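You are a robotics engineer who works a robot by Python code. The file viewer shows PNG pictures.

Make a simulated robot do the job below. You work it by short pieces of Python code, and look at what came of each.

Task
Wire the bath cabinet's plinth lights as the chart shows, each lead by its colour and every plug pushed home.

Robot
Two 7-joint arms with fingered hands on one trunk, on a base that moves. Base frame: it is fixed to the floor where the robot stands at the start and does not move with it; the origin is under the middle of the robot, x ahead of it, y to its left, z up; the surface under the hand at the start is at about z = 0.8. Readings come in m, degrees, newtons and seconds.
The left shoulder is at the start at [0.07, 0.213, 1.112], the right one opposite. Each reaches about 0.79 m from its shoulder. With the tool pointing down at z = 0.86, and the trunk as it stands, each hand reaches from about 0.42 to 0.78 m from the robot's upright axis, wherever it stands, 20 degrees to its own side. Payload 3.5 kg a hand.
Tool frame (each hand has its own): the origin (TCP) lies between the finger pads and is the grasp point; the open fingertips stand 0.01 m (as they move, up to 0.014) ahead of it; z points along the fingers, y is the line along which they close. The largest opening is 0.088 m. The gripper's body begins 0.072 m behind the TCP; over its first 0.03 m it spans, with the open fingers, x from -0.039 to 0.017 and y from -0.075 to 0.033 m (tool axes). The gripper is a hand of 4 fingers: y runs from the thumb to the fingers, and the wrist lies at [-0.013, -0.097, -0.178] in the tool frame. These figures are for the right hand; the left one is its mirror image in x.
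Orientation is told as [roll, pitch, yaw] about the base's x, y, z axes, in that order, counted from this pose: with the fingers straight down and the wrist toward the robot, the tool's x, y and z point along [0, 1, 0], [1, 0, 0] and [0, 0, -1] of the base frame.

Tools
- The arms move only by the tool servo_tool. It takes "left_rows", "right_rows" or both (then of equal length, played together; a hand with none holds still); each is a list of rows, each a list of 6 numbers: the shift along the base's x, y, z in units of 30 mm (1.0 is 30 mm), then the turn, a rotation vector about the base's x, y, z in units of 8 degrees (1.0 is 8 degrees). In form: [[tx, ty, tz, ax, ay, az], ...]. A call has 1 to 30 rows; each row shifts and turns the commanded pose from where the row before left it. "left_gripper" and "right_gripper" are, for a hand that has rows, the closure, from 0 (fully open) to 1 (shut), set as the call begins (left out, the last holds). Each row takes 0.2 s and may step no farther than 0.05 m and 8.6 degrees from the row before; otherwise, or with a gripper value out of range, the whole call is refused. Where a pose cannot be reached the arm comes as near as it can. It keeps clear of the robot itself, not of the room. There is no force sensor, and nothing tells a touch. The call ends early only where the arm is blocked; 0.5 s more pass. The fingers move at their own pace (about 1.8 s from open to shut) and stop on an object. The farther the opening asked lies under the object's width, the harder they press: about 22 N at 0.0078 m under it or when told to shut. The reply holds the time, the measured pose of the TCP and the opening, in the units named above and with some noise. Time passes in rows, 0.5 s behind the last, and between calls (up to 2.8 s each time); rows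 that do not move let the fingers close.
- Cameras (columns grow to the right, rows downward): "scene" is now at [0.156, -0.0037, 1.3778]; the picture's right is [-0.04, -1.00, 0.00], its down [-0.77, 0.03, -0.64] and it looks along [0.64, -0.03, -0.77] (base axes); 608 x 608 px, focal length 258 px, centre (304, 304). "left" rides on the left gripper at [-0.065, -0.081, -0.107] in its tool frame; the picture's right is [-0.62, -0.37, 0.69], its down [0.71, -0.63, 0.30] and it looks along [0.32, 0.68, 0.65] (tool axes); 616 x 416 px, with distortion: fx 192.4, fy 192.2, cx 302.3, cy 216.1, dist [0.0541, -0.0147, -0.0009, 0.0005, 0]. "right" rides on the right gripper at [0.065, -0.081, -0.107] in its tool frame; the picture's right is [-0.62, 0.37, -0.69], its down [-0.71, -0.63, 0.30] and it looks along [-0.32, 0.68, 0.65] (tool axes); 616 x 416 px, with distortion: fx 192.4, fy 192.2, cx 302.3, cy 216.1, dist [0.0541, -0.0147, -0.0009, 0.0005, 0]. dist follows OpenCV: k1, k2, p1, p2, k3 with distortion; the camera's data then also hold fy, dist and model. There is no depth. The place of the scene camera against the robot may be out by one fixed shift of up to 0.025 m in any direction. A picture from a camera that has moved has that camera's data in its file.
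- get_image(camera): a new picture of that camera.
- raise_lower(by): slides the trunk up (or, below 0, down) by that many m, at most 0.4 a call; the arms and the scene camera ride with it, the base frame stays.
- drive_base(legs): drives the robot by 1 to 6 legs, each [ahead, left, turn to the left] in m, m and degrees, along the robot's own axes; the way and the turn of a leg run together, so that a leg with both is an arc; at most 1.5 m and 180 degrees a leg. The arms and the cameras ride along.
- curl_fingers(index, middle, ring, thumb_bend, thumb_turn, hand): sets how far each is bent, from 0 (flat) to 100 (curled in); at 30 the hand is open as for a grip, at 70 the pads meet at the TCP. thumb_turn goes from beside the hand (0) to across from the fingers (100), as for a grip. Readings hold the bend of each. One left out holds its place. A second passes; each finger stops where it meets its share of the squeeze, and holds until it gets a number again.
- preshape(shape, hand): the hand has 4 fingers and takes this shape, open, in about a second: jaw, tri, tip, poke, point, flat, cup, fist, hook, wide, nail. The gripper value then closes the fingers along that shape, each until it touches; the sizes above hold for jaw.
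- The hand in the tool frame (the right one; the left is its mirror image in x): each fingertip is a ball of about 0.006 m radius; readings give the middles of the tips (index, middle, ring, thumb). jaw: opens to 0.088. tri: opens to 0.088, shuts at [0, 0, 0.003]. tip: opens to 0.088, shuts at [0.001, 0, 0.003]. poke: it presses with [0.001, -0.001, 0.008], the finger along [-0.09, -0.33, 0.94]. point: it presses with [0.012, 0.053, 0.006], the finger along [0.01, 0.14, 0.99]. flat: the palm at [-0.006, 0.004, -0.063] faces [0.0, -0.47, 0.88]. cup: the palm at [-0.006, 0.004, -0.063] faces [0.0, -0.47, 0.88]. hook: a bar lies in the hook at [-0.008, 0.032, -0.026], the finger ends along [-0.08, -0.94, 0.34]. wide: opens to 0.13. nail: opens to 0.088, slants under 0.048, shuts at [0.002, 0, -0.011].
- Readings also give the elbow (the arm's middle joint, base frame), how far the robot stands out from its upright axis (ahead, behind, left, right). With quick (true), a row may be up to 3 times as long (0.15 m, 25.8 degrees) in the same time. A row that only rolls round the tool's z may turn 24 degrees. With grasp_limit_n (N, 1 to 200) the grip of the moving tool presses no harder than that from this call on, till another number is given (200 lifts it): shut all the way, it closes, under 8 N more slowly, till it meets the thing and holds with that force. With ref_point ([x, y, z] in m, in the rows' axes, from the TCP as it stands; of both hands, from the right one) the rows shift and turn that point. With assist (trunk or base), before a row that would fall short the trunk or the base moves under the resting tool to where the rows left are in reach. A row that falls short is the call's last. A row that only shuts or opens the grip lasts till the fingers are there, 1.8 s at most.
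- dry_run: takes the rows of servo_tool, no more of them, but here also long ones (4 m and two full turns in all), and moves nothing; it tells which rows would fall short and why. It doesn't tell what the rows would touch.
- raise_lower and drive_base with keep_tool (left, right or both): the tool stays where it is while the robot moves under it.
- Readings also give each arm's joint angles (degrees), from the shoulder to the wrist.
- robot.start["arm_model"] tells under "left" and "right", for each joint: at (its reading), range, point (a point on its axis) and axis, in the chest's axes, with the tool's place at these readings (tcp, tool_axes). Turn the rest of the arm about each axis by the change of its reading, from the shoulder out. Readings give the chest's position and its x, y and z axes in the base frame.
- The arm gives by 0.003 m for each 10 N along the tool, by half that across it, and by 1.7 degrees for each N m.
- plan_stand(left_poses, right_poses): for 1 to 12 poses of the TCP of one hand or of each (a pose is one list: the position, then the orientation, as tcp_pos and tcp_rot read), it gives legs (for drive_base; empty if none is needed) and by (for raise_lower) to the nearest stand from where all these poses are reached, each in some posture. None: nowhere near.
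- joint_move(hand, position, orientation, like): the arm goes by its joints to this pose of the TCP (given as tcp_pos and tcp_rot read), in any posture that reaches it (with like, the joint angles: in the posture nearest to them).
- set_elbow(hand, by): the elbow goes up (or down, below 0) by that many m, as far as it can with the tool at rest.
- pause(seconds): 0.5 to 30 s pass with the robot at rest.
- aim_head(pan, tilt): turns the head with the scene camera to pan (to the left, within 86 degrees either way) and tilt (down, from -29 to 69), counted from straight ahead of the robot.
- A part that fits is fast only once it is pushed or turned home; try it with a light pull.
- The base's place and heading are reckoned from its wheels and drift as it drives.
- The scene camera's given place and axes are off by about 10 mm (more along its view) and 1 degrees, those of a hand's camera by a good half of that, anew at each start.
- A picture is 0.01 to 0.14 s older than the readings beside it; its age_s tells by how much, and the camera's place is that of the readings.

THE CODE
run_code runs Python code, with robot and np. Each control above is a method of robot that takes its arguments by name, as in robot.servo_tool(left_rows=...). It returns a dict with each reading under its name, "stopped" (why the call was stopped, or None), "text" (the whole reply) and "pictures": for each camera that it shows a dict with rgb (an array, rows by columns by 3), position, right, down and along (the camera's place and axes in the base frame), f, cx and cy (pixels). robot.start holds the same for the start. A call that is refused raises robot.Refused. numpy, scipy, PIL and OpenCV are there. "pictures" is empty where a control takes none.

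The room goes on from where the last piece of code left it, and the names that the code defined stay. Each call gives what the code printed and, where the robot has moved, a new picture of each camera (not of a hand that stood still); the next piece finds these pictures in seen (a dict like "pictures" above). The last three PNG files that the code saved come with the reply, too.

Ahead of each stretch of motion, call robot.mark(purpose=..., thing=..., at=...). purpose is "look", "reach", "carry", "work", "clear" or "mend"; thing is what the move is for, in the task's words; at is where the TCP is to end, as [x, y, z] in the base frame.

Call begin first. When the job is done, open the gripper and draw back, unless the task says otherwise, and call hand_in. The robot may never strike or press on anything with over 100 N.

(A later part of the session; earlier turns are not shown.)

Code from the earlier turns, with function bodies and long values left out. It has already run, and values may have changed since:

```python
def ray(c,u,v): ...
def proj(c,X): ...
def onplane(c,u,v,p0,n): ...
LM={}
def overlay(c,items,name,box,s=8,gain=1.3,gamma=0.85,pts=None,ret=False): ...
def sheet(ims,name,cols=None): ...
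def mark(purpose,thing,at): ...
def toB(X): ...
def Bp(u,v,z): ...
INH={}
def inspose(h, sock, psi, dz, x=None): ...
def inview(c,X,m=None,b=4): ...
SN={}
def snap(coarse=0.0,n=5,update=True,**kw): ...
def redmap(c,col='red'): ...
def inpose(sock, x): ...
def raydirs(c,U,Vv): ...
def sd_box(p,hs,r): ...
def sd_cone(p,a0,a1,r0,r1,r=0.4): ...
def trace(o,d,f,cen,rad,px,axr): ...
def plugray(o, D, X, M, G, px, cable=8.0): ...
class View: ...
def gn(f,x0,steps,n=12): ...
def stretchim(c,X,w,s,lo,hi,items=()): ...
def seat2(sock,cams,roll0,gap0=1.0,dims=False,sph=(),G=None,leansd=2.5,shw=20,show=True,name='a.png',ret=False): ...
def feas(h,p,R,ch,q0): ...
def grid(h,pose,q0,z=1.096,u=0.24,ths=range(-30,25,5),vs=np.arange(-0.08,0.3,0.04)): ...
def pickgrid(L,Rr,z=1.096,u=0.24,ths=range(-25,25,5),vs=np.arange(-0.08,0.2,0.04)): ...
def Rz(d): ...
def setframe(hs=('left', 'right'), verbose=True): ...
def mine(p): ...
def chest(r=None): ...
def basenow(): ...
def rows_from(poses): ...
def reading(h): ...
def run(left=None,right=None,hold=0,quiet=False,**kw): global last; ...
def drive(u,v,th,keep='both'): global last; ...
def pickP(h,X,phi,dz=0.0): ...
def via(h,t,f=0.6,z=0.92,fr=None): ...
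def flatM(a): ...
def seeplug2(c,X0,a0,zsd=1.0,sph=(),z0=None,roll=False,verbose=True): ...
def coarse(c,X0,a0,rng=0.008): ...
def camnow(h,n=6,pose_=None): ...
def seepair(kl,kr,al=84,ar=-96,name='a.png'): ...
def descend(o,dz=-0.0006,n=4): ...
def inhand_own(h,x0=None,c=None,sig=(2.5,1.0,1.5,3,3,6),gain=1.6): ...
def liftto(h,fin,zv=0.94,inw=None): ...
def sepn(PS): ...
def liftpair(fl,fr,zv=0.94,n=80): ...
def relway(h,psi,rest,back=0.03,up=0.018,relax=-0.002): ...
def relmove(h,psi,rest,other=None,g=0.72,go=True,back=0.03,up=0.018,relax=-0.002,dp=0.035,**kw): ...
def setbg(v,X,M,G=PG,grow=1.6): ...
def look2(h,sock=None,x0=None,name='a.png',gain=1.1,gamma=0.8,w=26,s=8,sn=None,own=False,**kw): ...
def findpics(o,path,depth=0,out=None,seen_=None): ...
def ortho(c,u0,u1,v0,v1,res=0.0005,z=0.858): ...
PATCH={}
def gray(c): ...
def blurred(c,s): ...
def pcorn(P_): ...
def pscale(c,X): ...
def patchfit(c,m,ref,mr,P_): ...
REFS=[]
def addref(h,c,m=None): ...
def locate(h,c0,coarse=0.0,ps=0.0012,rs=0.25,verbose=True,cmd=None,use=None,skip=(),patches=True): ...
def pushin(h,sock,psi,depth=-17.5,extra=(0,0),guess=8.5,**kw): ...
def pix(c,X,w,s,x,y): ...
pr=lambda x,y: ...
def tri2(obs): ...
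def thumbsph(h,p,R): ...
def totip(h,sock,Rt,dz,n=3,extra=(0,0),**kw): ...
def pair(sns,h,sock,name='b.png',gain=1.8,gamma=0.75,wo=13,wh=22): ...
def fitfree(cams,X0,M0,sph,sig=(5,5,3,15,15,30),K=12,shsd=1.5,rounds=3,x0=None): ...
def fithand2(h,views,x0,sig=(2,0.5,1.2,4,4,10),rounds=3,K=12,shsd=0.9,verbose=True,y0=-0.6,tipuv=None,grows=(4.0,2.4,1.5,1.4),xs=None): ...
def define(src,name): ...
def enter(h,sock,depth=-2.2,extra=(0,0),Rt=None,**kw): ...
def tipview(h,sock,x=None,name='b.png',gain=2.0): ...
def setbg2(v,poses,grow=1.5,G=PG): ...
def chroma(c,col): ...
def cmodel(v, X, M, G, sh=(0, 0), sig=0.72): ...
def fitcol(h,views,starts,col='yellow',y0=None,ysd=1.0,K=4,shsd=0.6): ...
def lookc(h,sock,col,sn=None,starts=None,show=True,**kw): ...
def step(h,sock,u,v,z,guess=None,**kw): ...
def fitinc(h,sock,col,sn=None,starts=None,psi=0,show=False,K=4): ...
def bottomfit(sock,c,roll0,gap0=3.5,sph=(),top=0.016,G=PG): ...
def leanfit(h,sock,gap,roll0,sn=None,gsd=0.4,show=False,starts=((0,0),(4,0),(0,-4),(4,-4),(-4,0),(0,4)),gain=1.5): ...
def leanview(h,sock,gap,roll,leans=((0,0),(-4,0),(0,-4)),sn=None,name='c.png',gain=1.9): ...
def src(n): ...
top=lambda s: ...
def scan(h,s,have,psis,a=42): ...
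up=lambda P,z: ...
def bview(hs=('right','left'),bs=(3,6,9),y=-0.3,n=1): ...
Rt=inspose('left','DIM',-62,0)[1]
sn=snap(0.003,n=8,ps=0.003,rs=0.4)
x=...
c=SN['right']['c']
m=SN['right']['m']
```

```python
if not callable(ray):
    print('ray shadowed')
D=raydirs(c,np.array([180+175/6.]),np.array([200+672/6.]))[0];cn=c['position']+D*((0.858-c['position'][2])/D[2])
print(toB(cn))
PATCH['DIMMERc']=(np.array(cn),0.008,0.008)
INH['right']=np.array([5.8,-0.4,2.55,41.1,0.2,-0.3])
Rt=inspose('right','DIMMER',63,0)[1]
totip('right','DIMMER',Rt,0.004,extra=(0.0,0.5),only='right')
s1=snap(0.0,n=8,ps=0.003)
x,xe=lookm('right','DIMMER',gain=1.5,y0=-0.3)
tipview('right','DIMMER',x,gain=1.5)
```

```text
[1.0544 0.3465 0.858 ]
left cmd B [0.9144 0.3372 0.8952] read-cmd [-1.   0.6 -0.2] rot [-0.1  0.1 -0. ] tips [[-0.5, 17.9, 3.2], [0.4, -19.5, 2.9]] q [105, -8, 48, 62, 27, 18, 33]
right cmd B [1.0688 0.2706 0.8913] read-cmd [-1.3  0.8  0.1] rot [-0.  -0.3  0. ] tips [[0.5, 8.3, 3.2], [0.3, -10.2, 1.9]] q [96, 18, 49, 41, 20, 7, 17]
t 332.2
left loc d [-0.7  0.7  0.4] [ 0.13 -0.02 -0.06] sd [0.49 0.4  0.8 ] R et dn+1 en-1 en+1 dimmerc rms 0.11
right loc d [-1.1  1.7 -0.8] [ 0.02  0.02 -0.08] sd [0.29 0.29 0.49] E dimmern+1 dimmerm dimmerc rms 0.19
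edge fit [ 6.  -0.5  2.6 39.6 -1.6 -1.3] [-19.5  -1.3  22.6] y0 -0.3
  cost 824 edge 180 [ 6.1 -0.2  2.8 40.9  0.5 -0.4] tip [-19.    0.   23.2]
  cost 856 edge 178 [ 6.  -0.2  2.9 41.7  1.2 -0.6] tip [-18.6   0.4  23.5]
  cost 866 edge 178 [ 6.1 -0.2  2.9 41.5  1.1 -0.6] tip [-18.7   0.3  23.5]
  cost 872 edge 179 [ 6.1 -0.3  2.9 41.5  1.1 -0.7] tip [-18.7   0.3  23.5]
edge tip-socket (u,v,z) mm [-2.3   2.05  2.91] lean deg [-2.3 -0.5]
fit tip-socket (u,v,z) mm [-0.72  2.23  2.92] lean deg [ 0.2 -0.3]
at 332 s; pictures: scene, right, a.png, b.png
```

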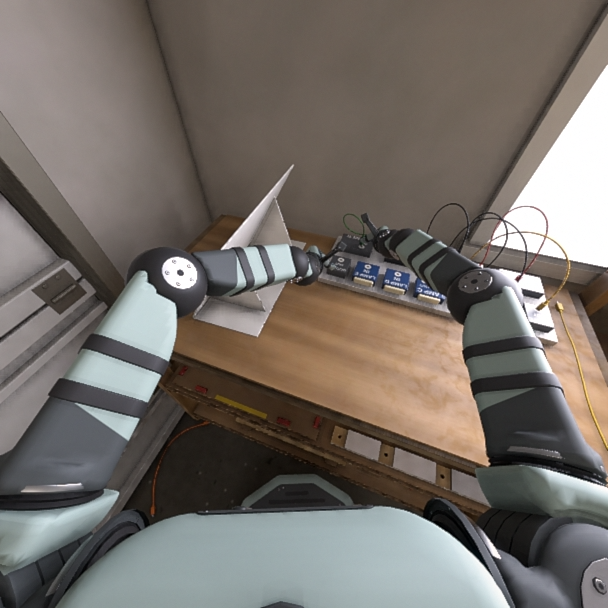

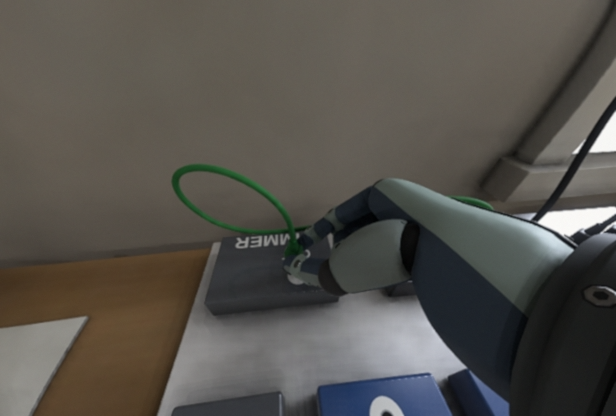

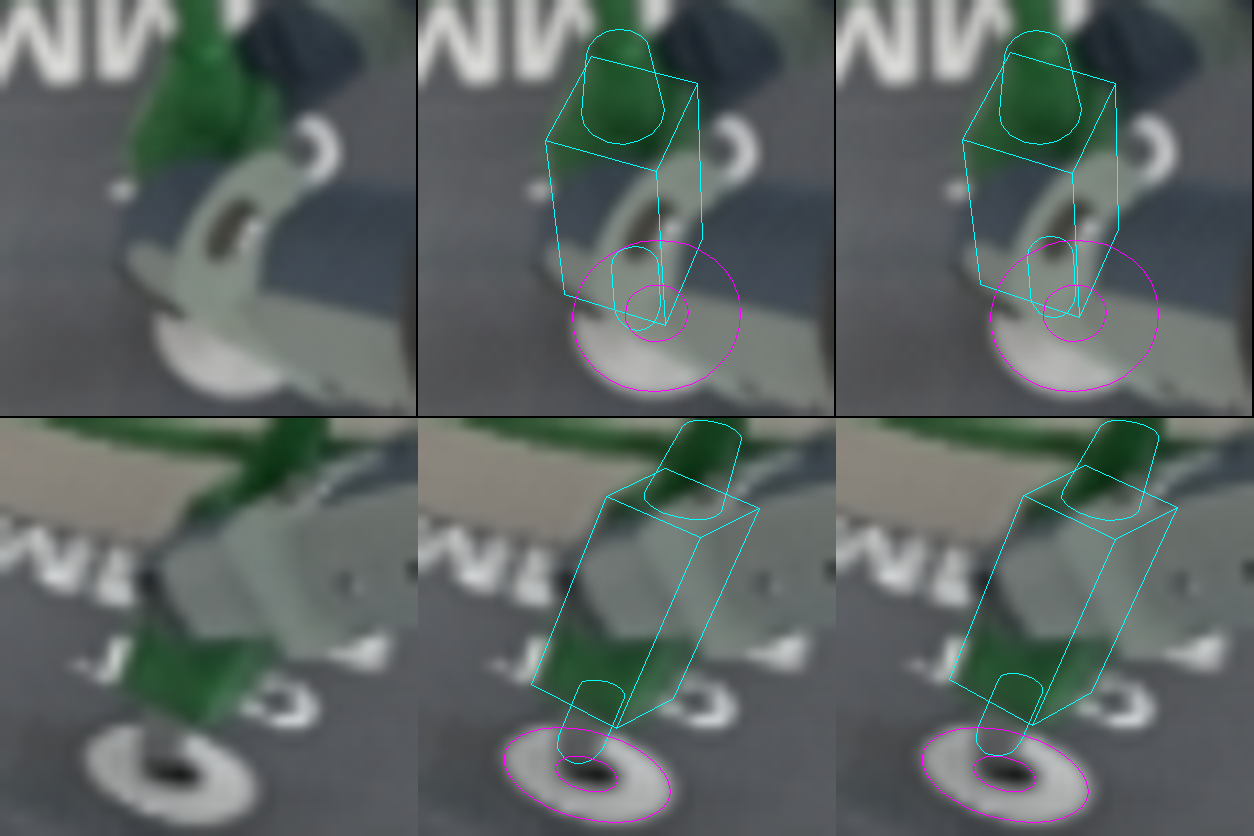

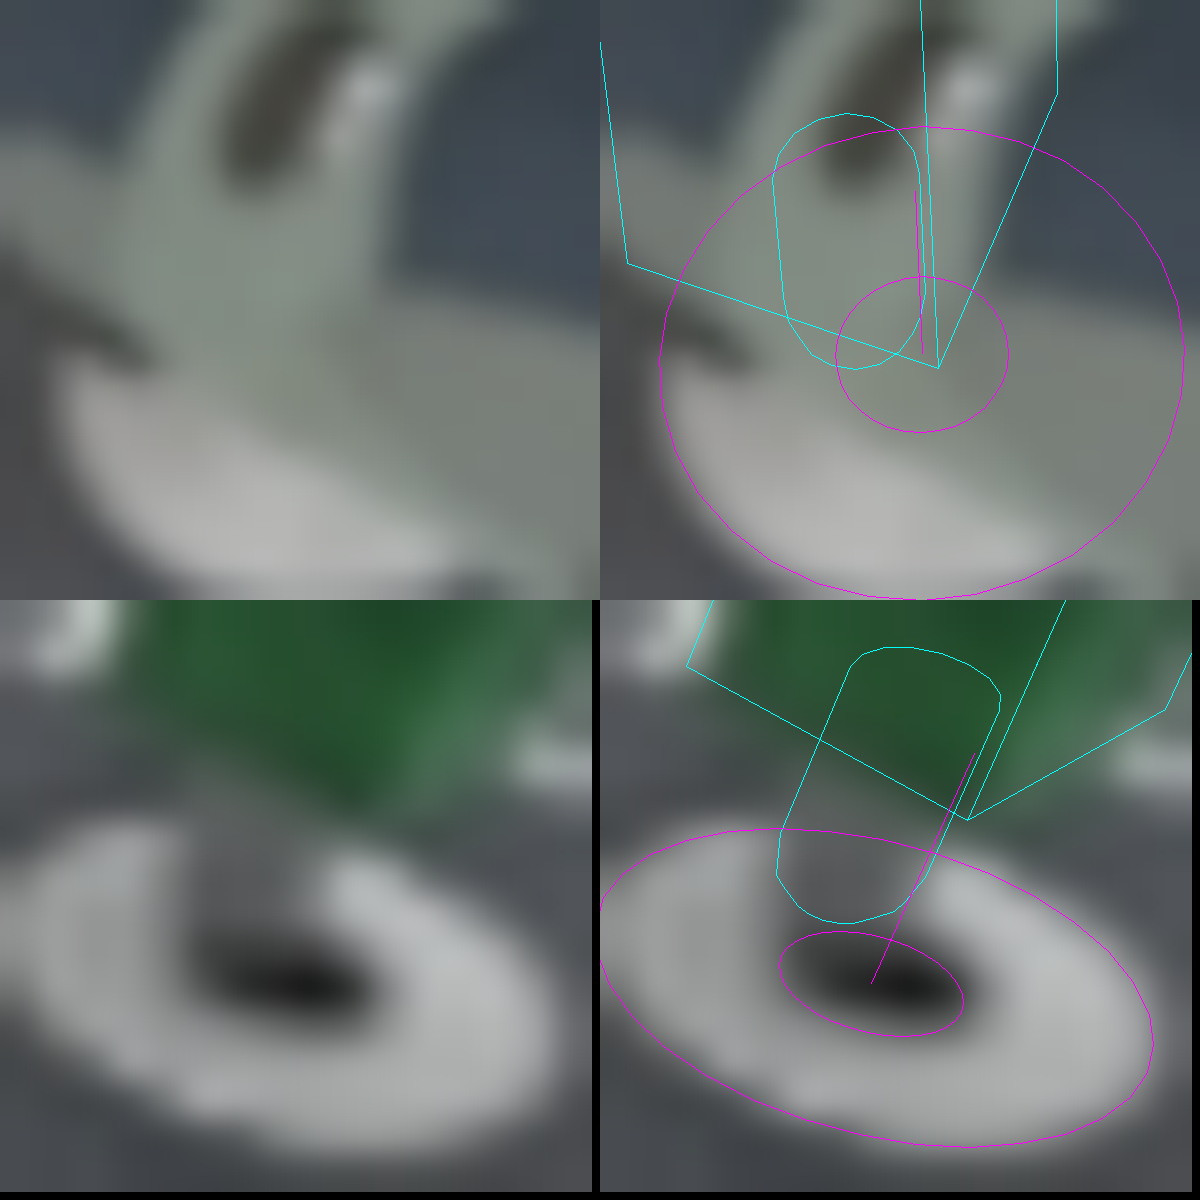

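```python
INH['right']=np.array([6.1,-0.3,2.8,40.8,0.2,-0.4])
mark('work','green plug into DIMMER',LM['DIMMER']+[0,0,0.02])
s2=enter('right','DIMMER',-3.2,extra=(-0.4,-0.3),only='right')
pair([s1,s2],'right','DIMMER')
```

```text
t 333.2
from tip [-1.   2.2  2.9] cmd tcp [-2.4 -4.9 26.4] true [-1.2 -6.5 27.1] lag [ 1.2 -1.6  0.7] tip if rigid [ 0.8 -1.9 -2.5] marks ['dimmern+1', 'dimmerm'] [[0.5, 8.3, 3.2], [0.8, -10.4, 2.2]] t 333.2
at 333 s; pictures: scene, right, b.png
```

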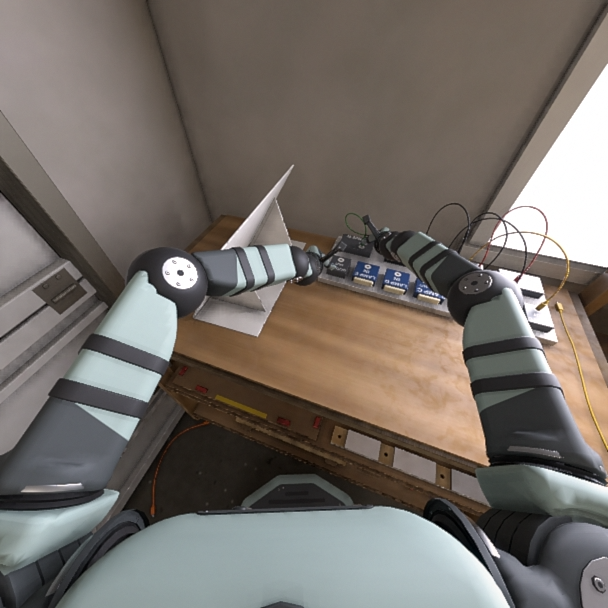

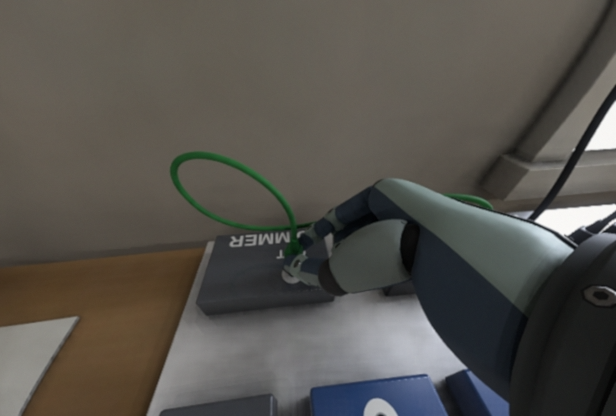

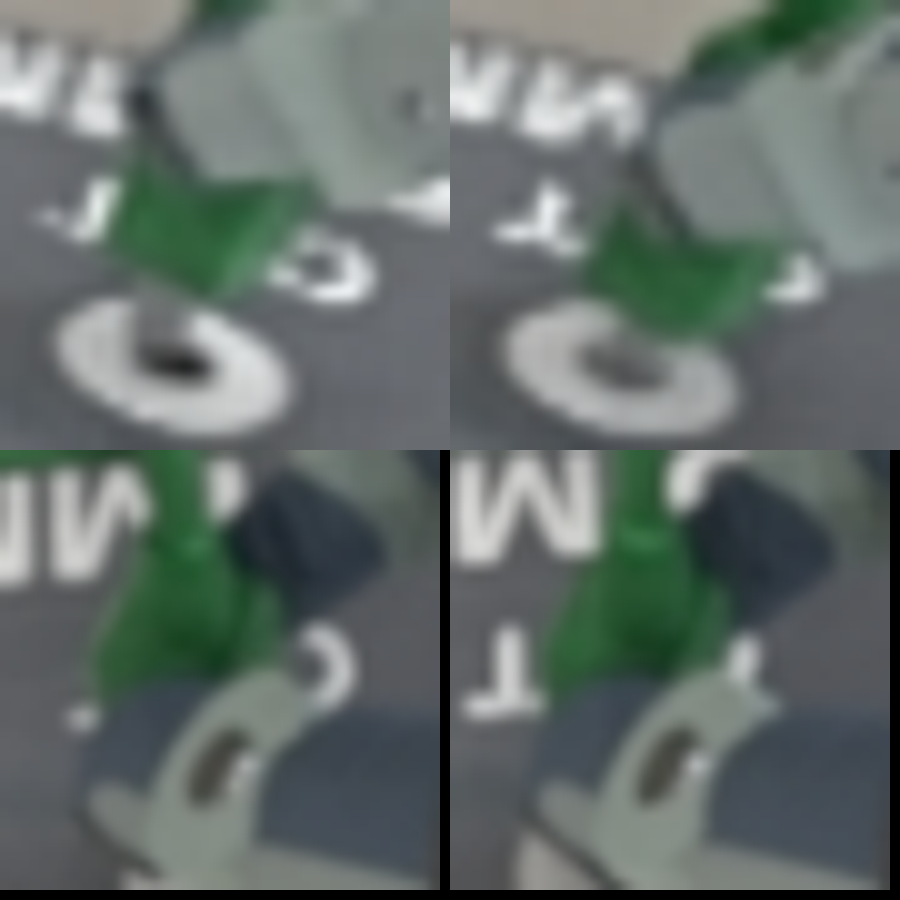

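```python
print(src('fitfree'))
x,xe=lookm('right','DIMMER',gain=1.5,y0=-0.3)
leanview('right','DIMMER',7.5,63+90,leans=((0,0),(0,-4),(0,-8)),gain=1.5)
```

```text
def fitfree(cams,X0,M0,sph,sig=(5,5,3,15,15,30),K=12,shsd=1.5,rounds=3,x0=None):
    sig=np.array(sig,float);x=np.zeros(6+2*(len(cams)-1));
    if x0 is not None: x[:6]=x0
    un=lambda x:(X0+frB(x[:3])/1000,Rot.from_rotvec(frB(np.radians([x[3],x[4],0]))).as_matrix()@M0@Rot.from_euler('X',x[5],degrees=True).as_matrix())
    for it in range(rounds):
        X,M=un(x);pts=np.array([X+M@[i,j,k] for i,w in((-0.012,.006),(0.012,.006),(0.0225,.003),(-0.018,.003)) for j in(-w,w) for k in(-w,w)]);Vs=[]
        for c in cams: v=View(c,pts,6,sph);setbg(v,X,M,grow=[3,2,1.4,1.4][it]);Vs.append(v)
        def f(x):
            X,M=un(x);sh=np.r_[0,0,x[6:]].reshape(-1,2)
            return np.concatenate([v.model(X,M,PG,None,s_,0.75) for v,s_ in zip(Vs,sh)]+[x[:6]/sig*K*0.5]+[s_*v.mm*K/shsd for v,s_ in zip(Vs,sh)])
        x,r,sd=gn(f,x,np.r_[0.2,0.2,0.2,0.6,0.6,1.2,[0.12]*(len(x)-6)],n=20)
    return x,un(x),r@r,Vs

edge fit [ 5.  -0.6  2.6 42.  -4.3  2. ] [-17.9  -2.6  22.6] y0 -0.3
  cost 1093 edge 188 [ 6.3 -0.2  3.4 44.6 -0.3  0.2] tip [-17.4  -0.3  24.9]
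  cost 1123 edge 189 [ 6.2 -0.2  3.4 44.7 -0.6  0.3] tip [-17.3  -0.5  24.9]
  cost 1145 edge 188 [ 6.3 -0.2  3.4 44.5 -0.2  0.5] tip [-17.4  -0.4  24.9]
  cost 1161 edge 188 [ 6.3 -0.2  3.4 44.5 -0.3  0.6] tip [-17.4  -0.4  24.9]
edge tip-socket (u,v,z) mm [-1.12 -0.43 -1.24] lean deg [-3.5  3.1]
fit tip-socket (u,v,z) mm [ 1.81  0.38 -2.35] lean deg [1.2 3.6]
at 333 s; pictures: a.png, c.png
```

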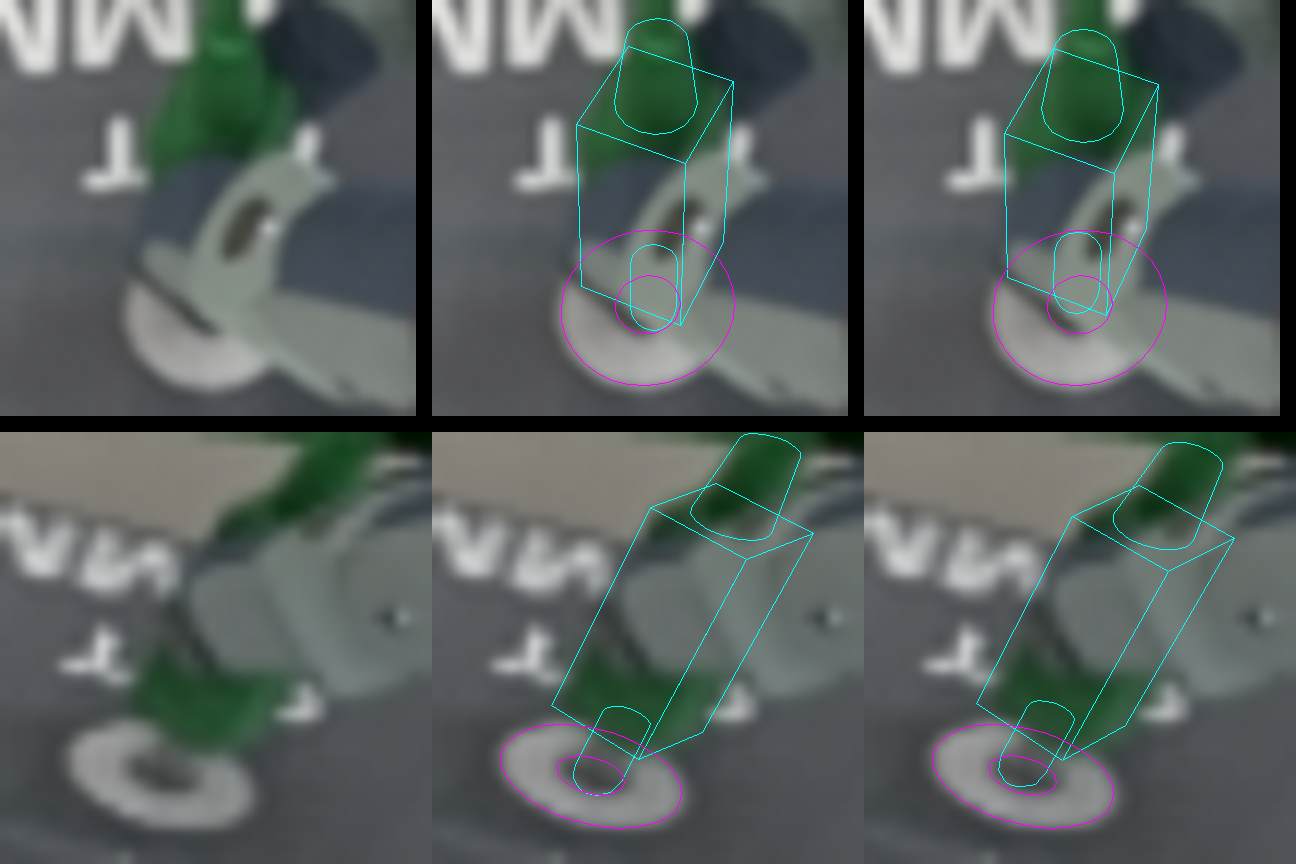

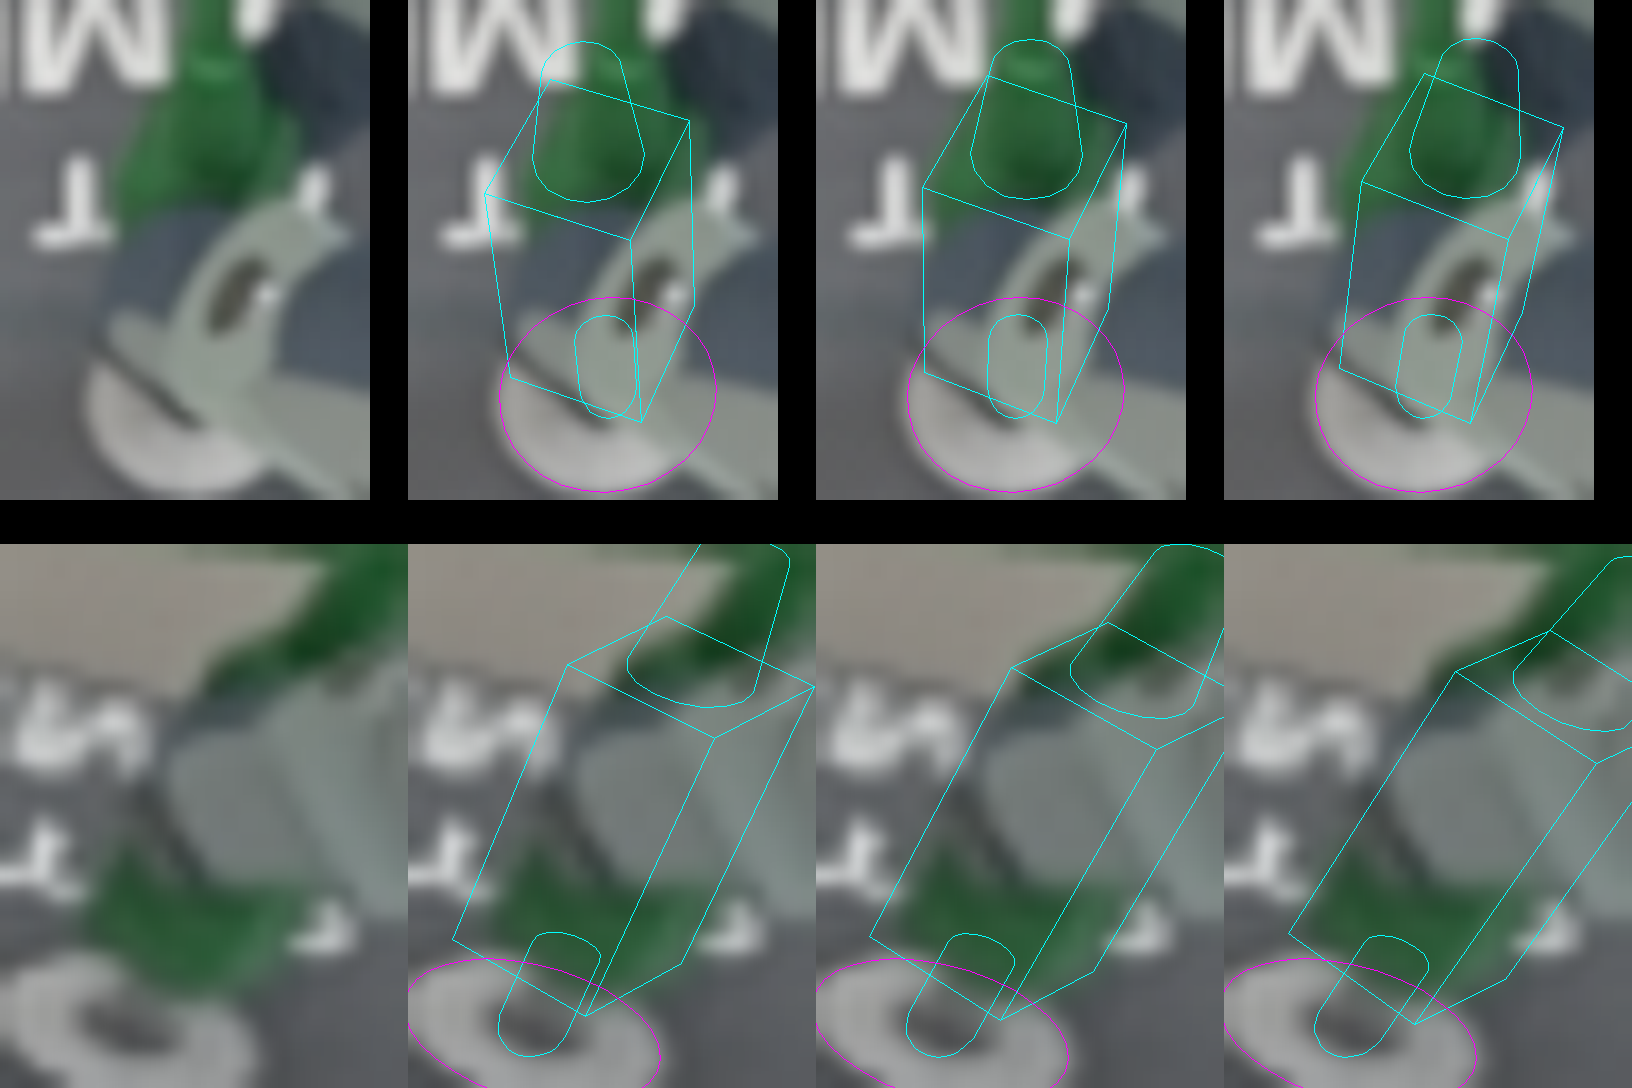

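```python
s3=step('right','DIMMER',-0.7,2.0,-3.8,only='right',right_gripper=1,grasp_limit_n=16)
pair([s1,s2,s3],'right','DIMMER')
leanview('right','DIMMER',5.5,63+90,leans=((0,0),(0,-4),(-4,0)),gain=1.5)
```

```text
t 334.2
cmd tcp [-3.1 -2.9 22.6] true [-1.9 -4.5 25.2] lag [ 1.2 -1.6  2.6] 0 marks [[0.5, 8.3, 3.2], [0.1, -9.4, 2.3]] t 334.2
at 334 s; pictures: scene, b.png, c.png
```

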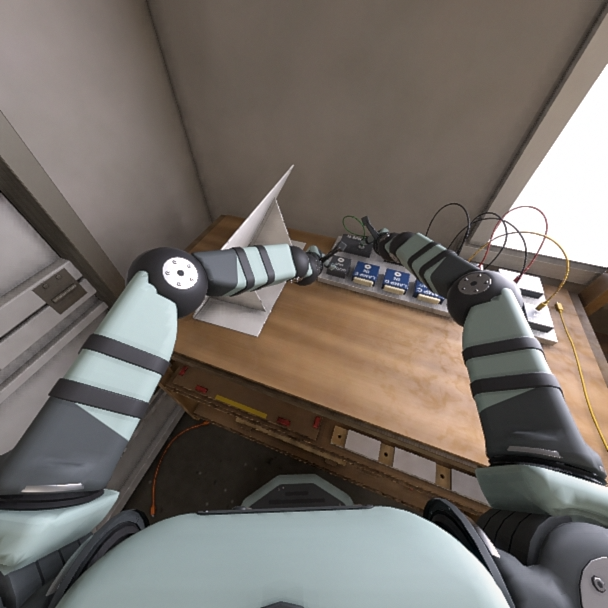

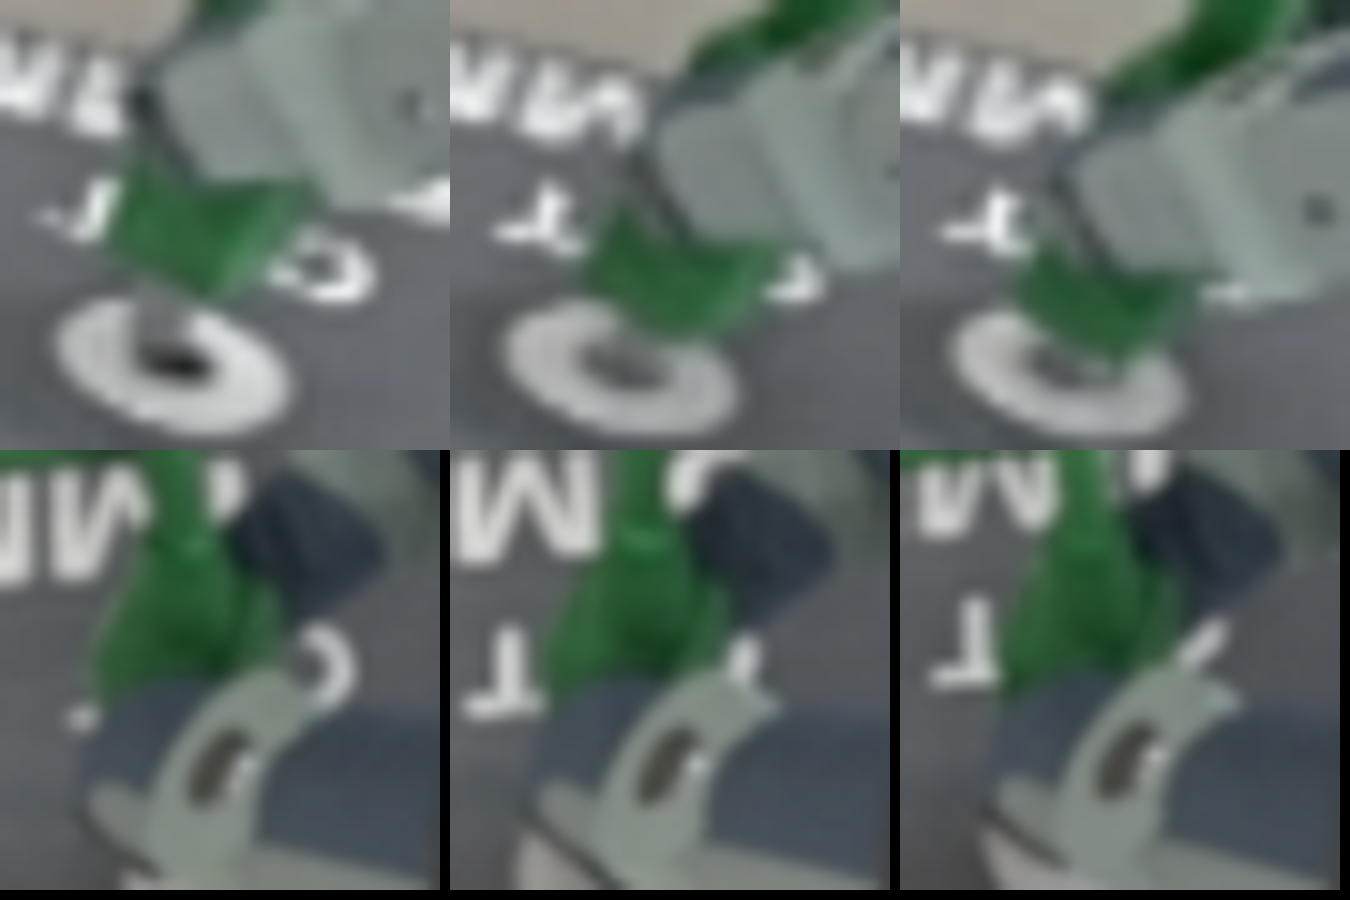

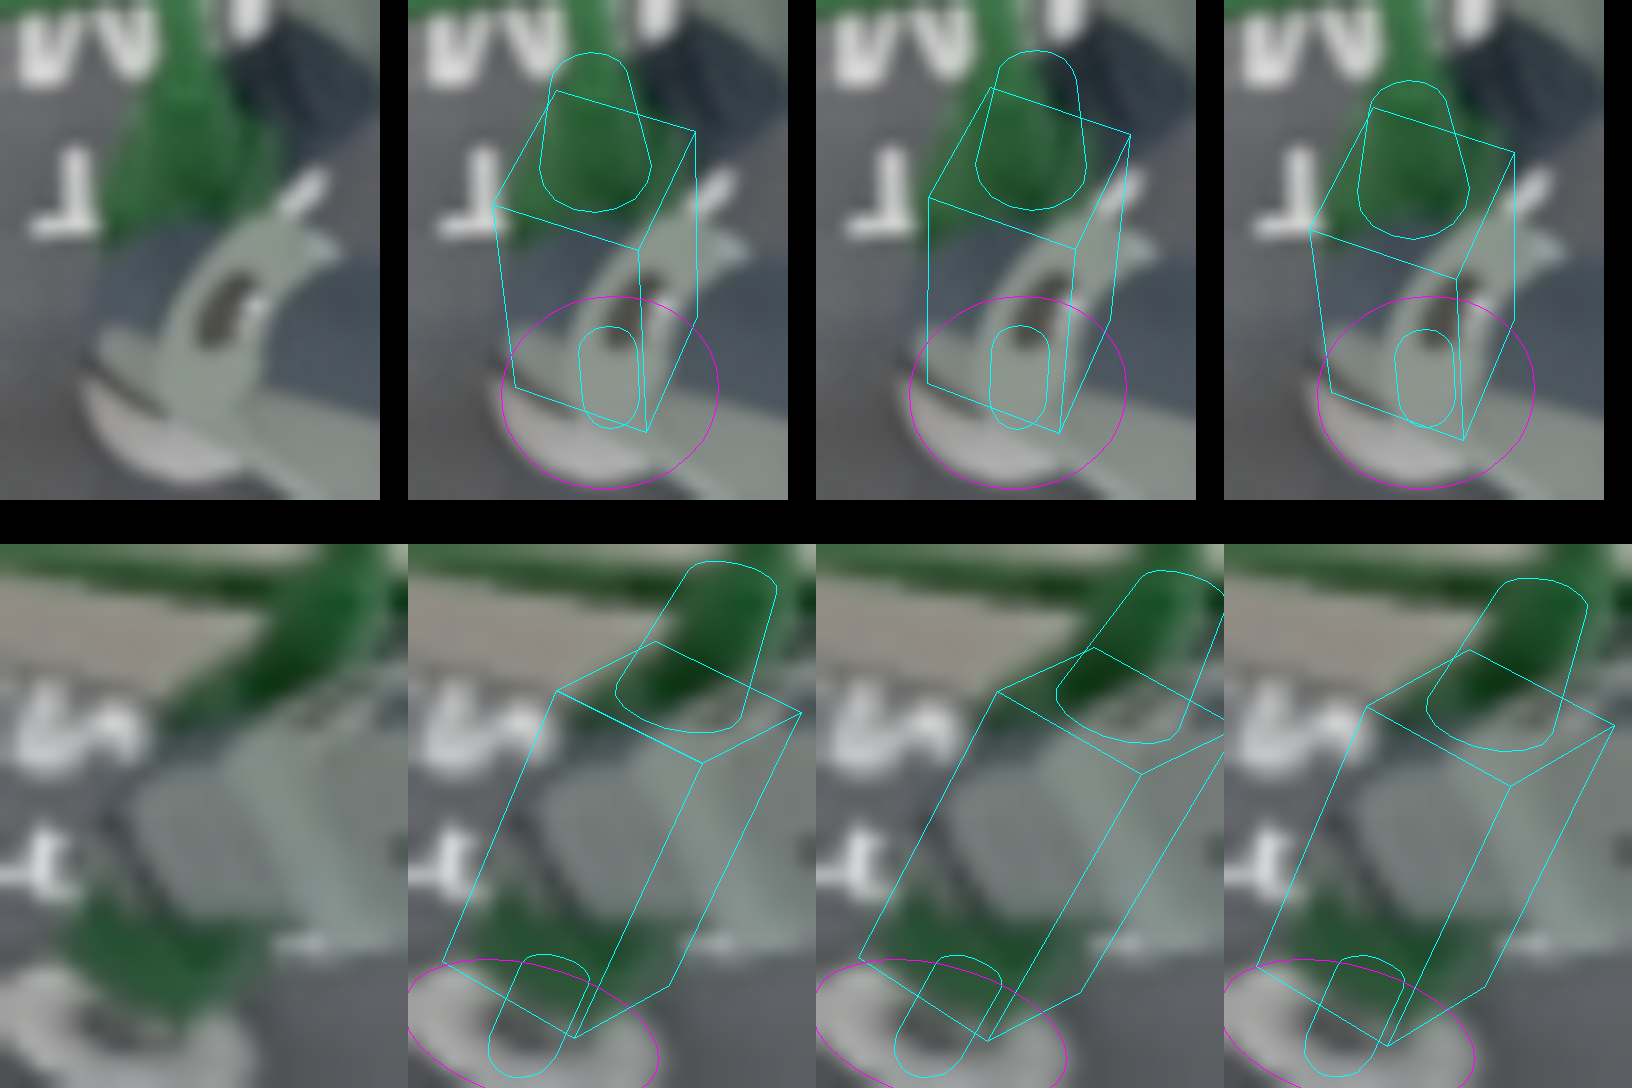

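```python
s4=stroke('right','DIMMER',-0.6,1.6,-13.3)
pair([s2,s3,s4],'right','DIMMER')
leanview('right','DIMMER',1.0,63+90,leans=((0,0),(0,-4),(4,0)),gain=1.5)
```

```text
t 335.5
cmd tcp [-3.7 -1.3  9.3] true [-2.9 -4.5 18.1] lag [ 0.8 -3.2  8.8] 1 marks [[2.2, 8.4, 3.4], [1.2, -10.6, 2.5]] t 335.5
at 335 s; pictures: scene, right, b.png, c.png
```

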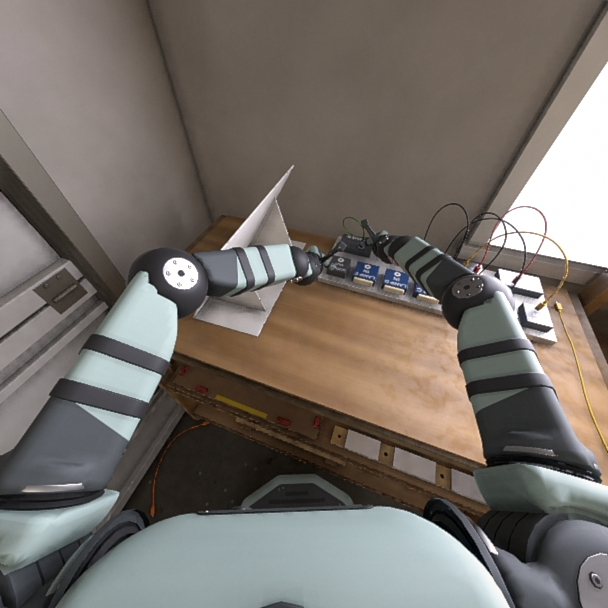

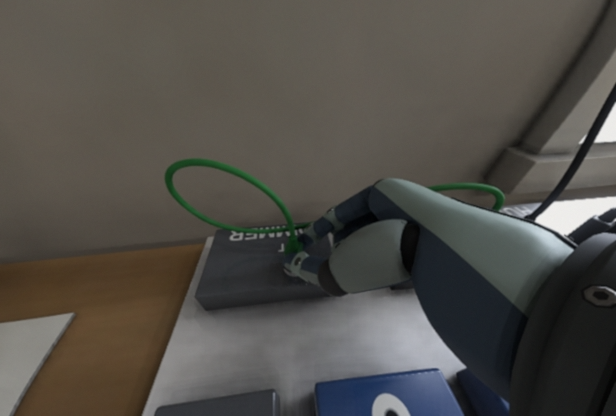

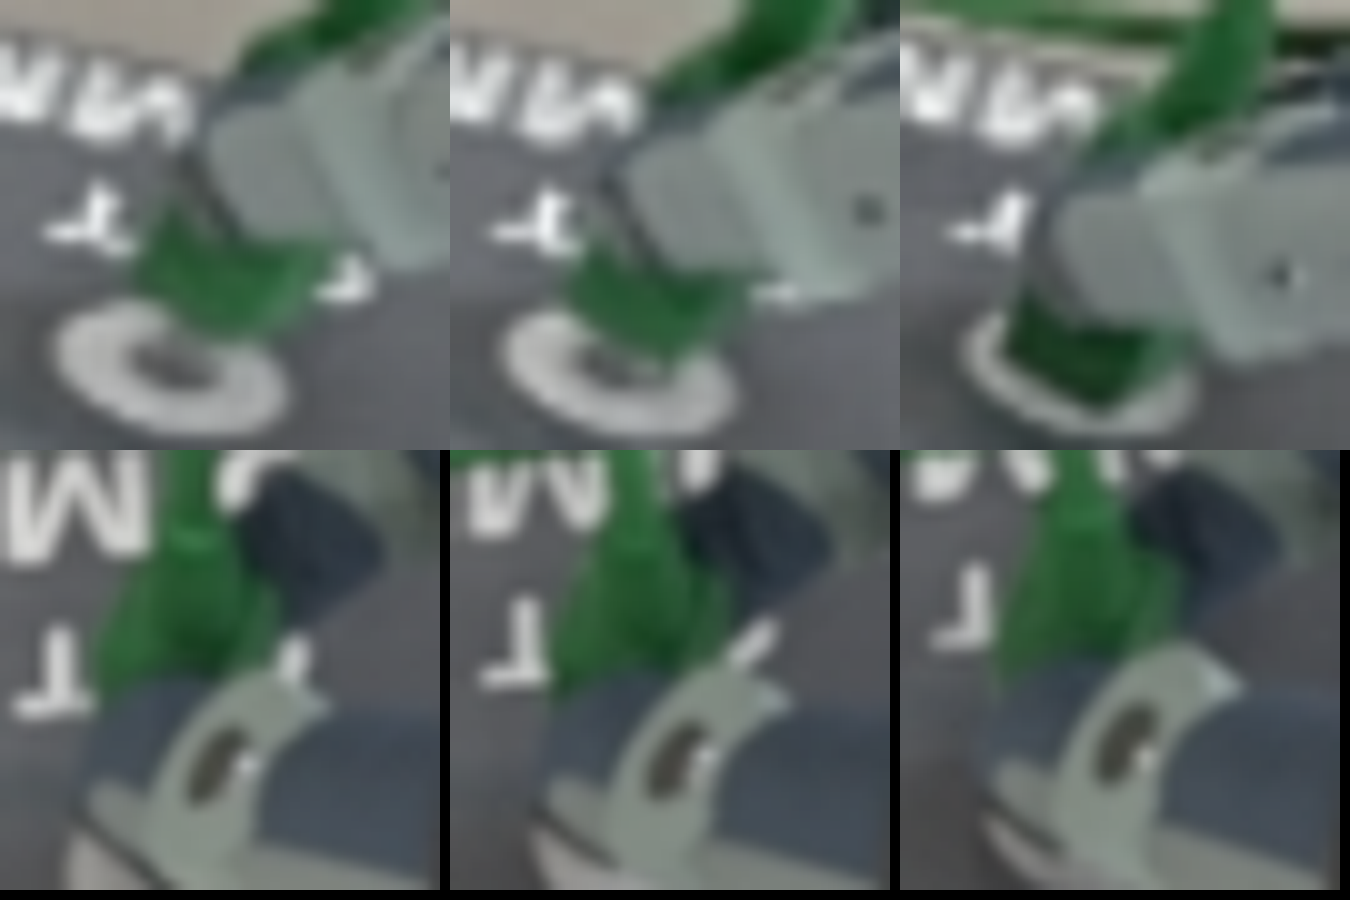

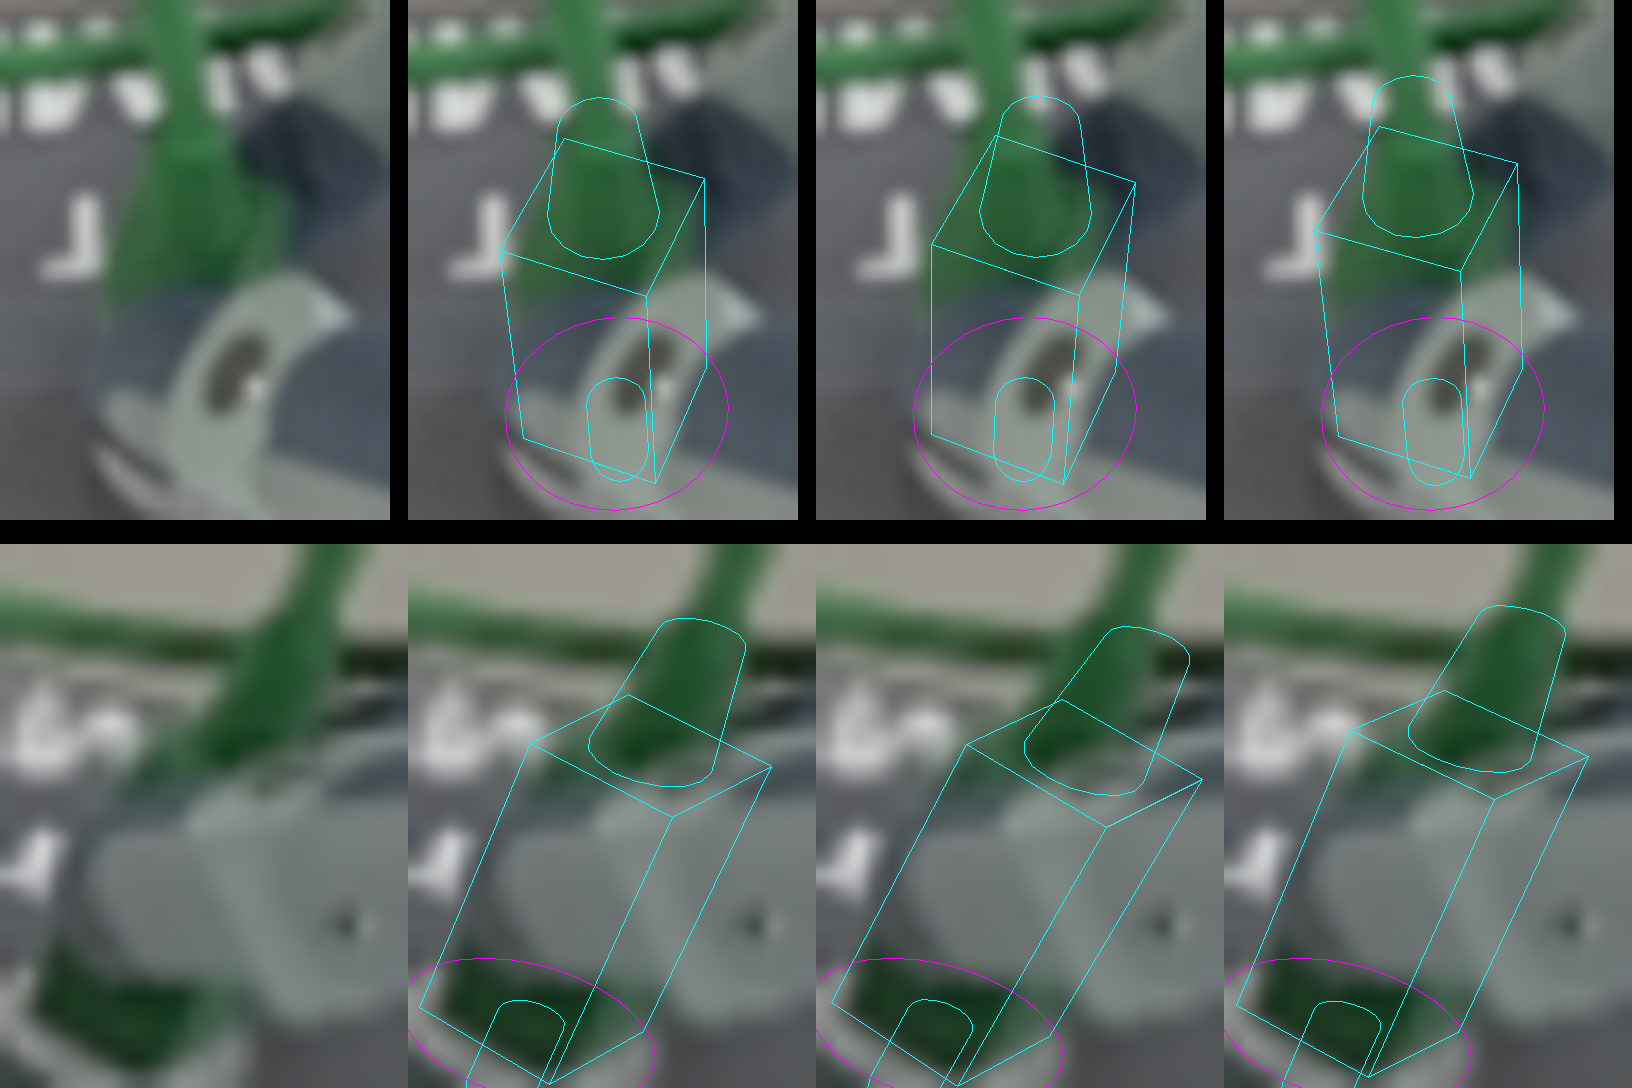

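```python
s5=step('right','DIMMER',0.6,-2.4,12.0,guess=1.0,only='right')
pair([s3,s4,s5],'right','DIMMER')
leanview('right','DIMMER',1.0,63+90,leans=((0,0),(0,-4),(4,0)),gain=1.5)
```

```text
t 336.6
cmd tcp [-3.1 -3.7 21.3] true [-2.3 -6.9 19.1] lag [ 0.8 -3.2 -2.2] 0 marks [[1.3, 8.7, 2.8], [-0.5, -9.9, 1.9]] t 336.6
at 337 s; pictures: scene, b.png, c.png
```

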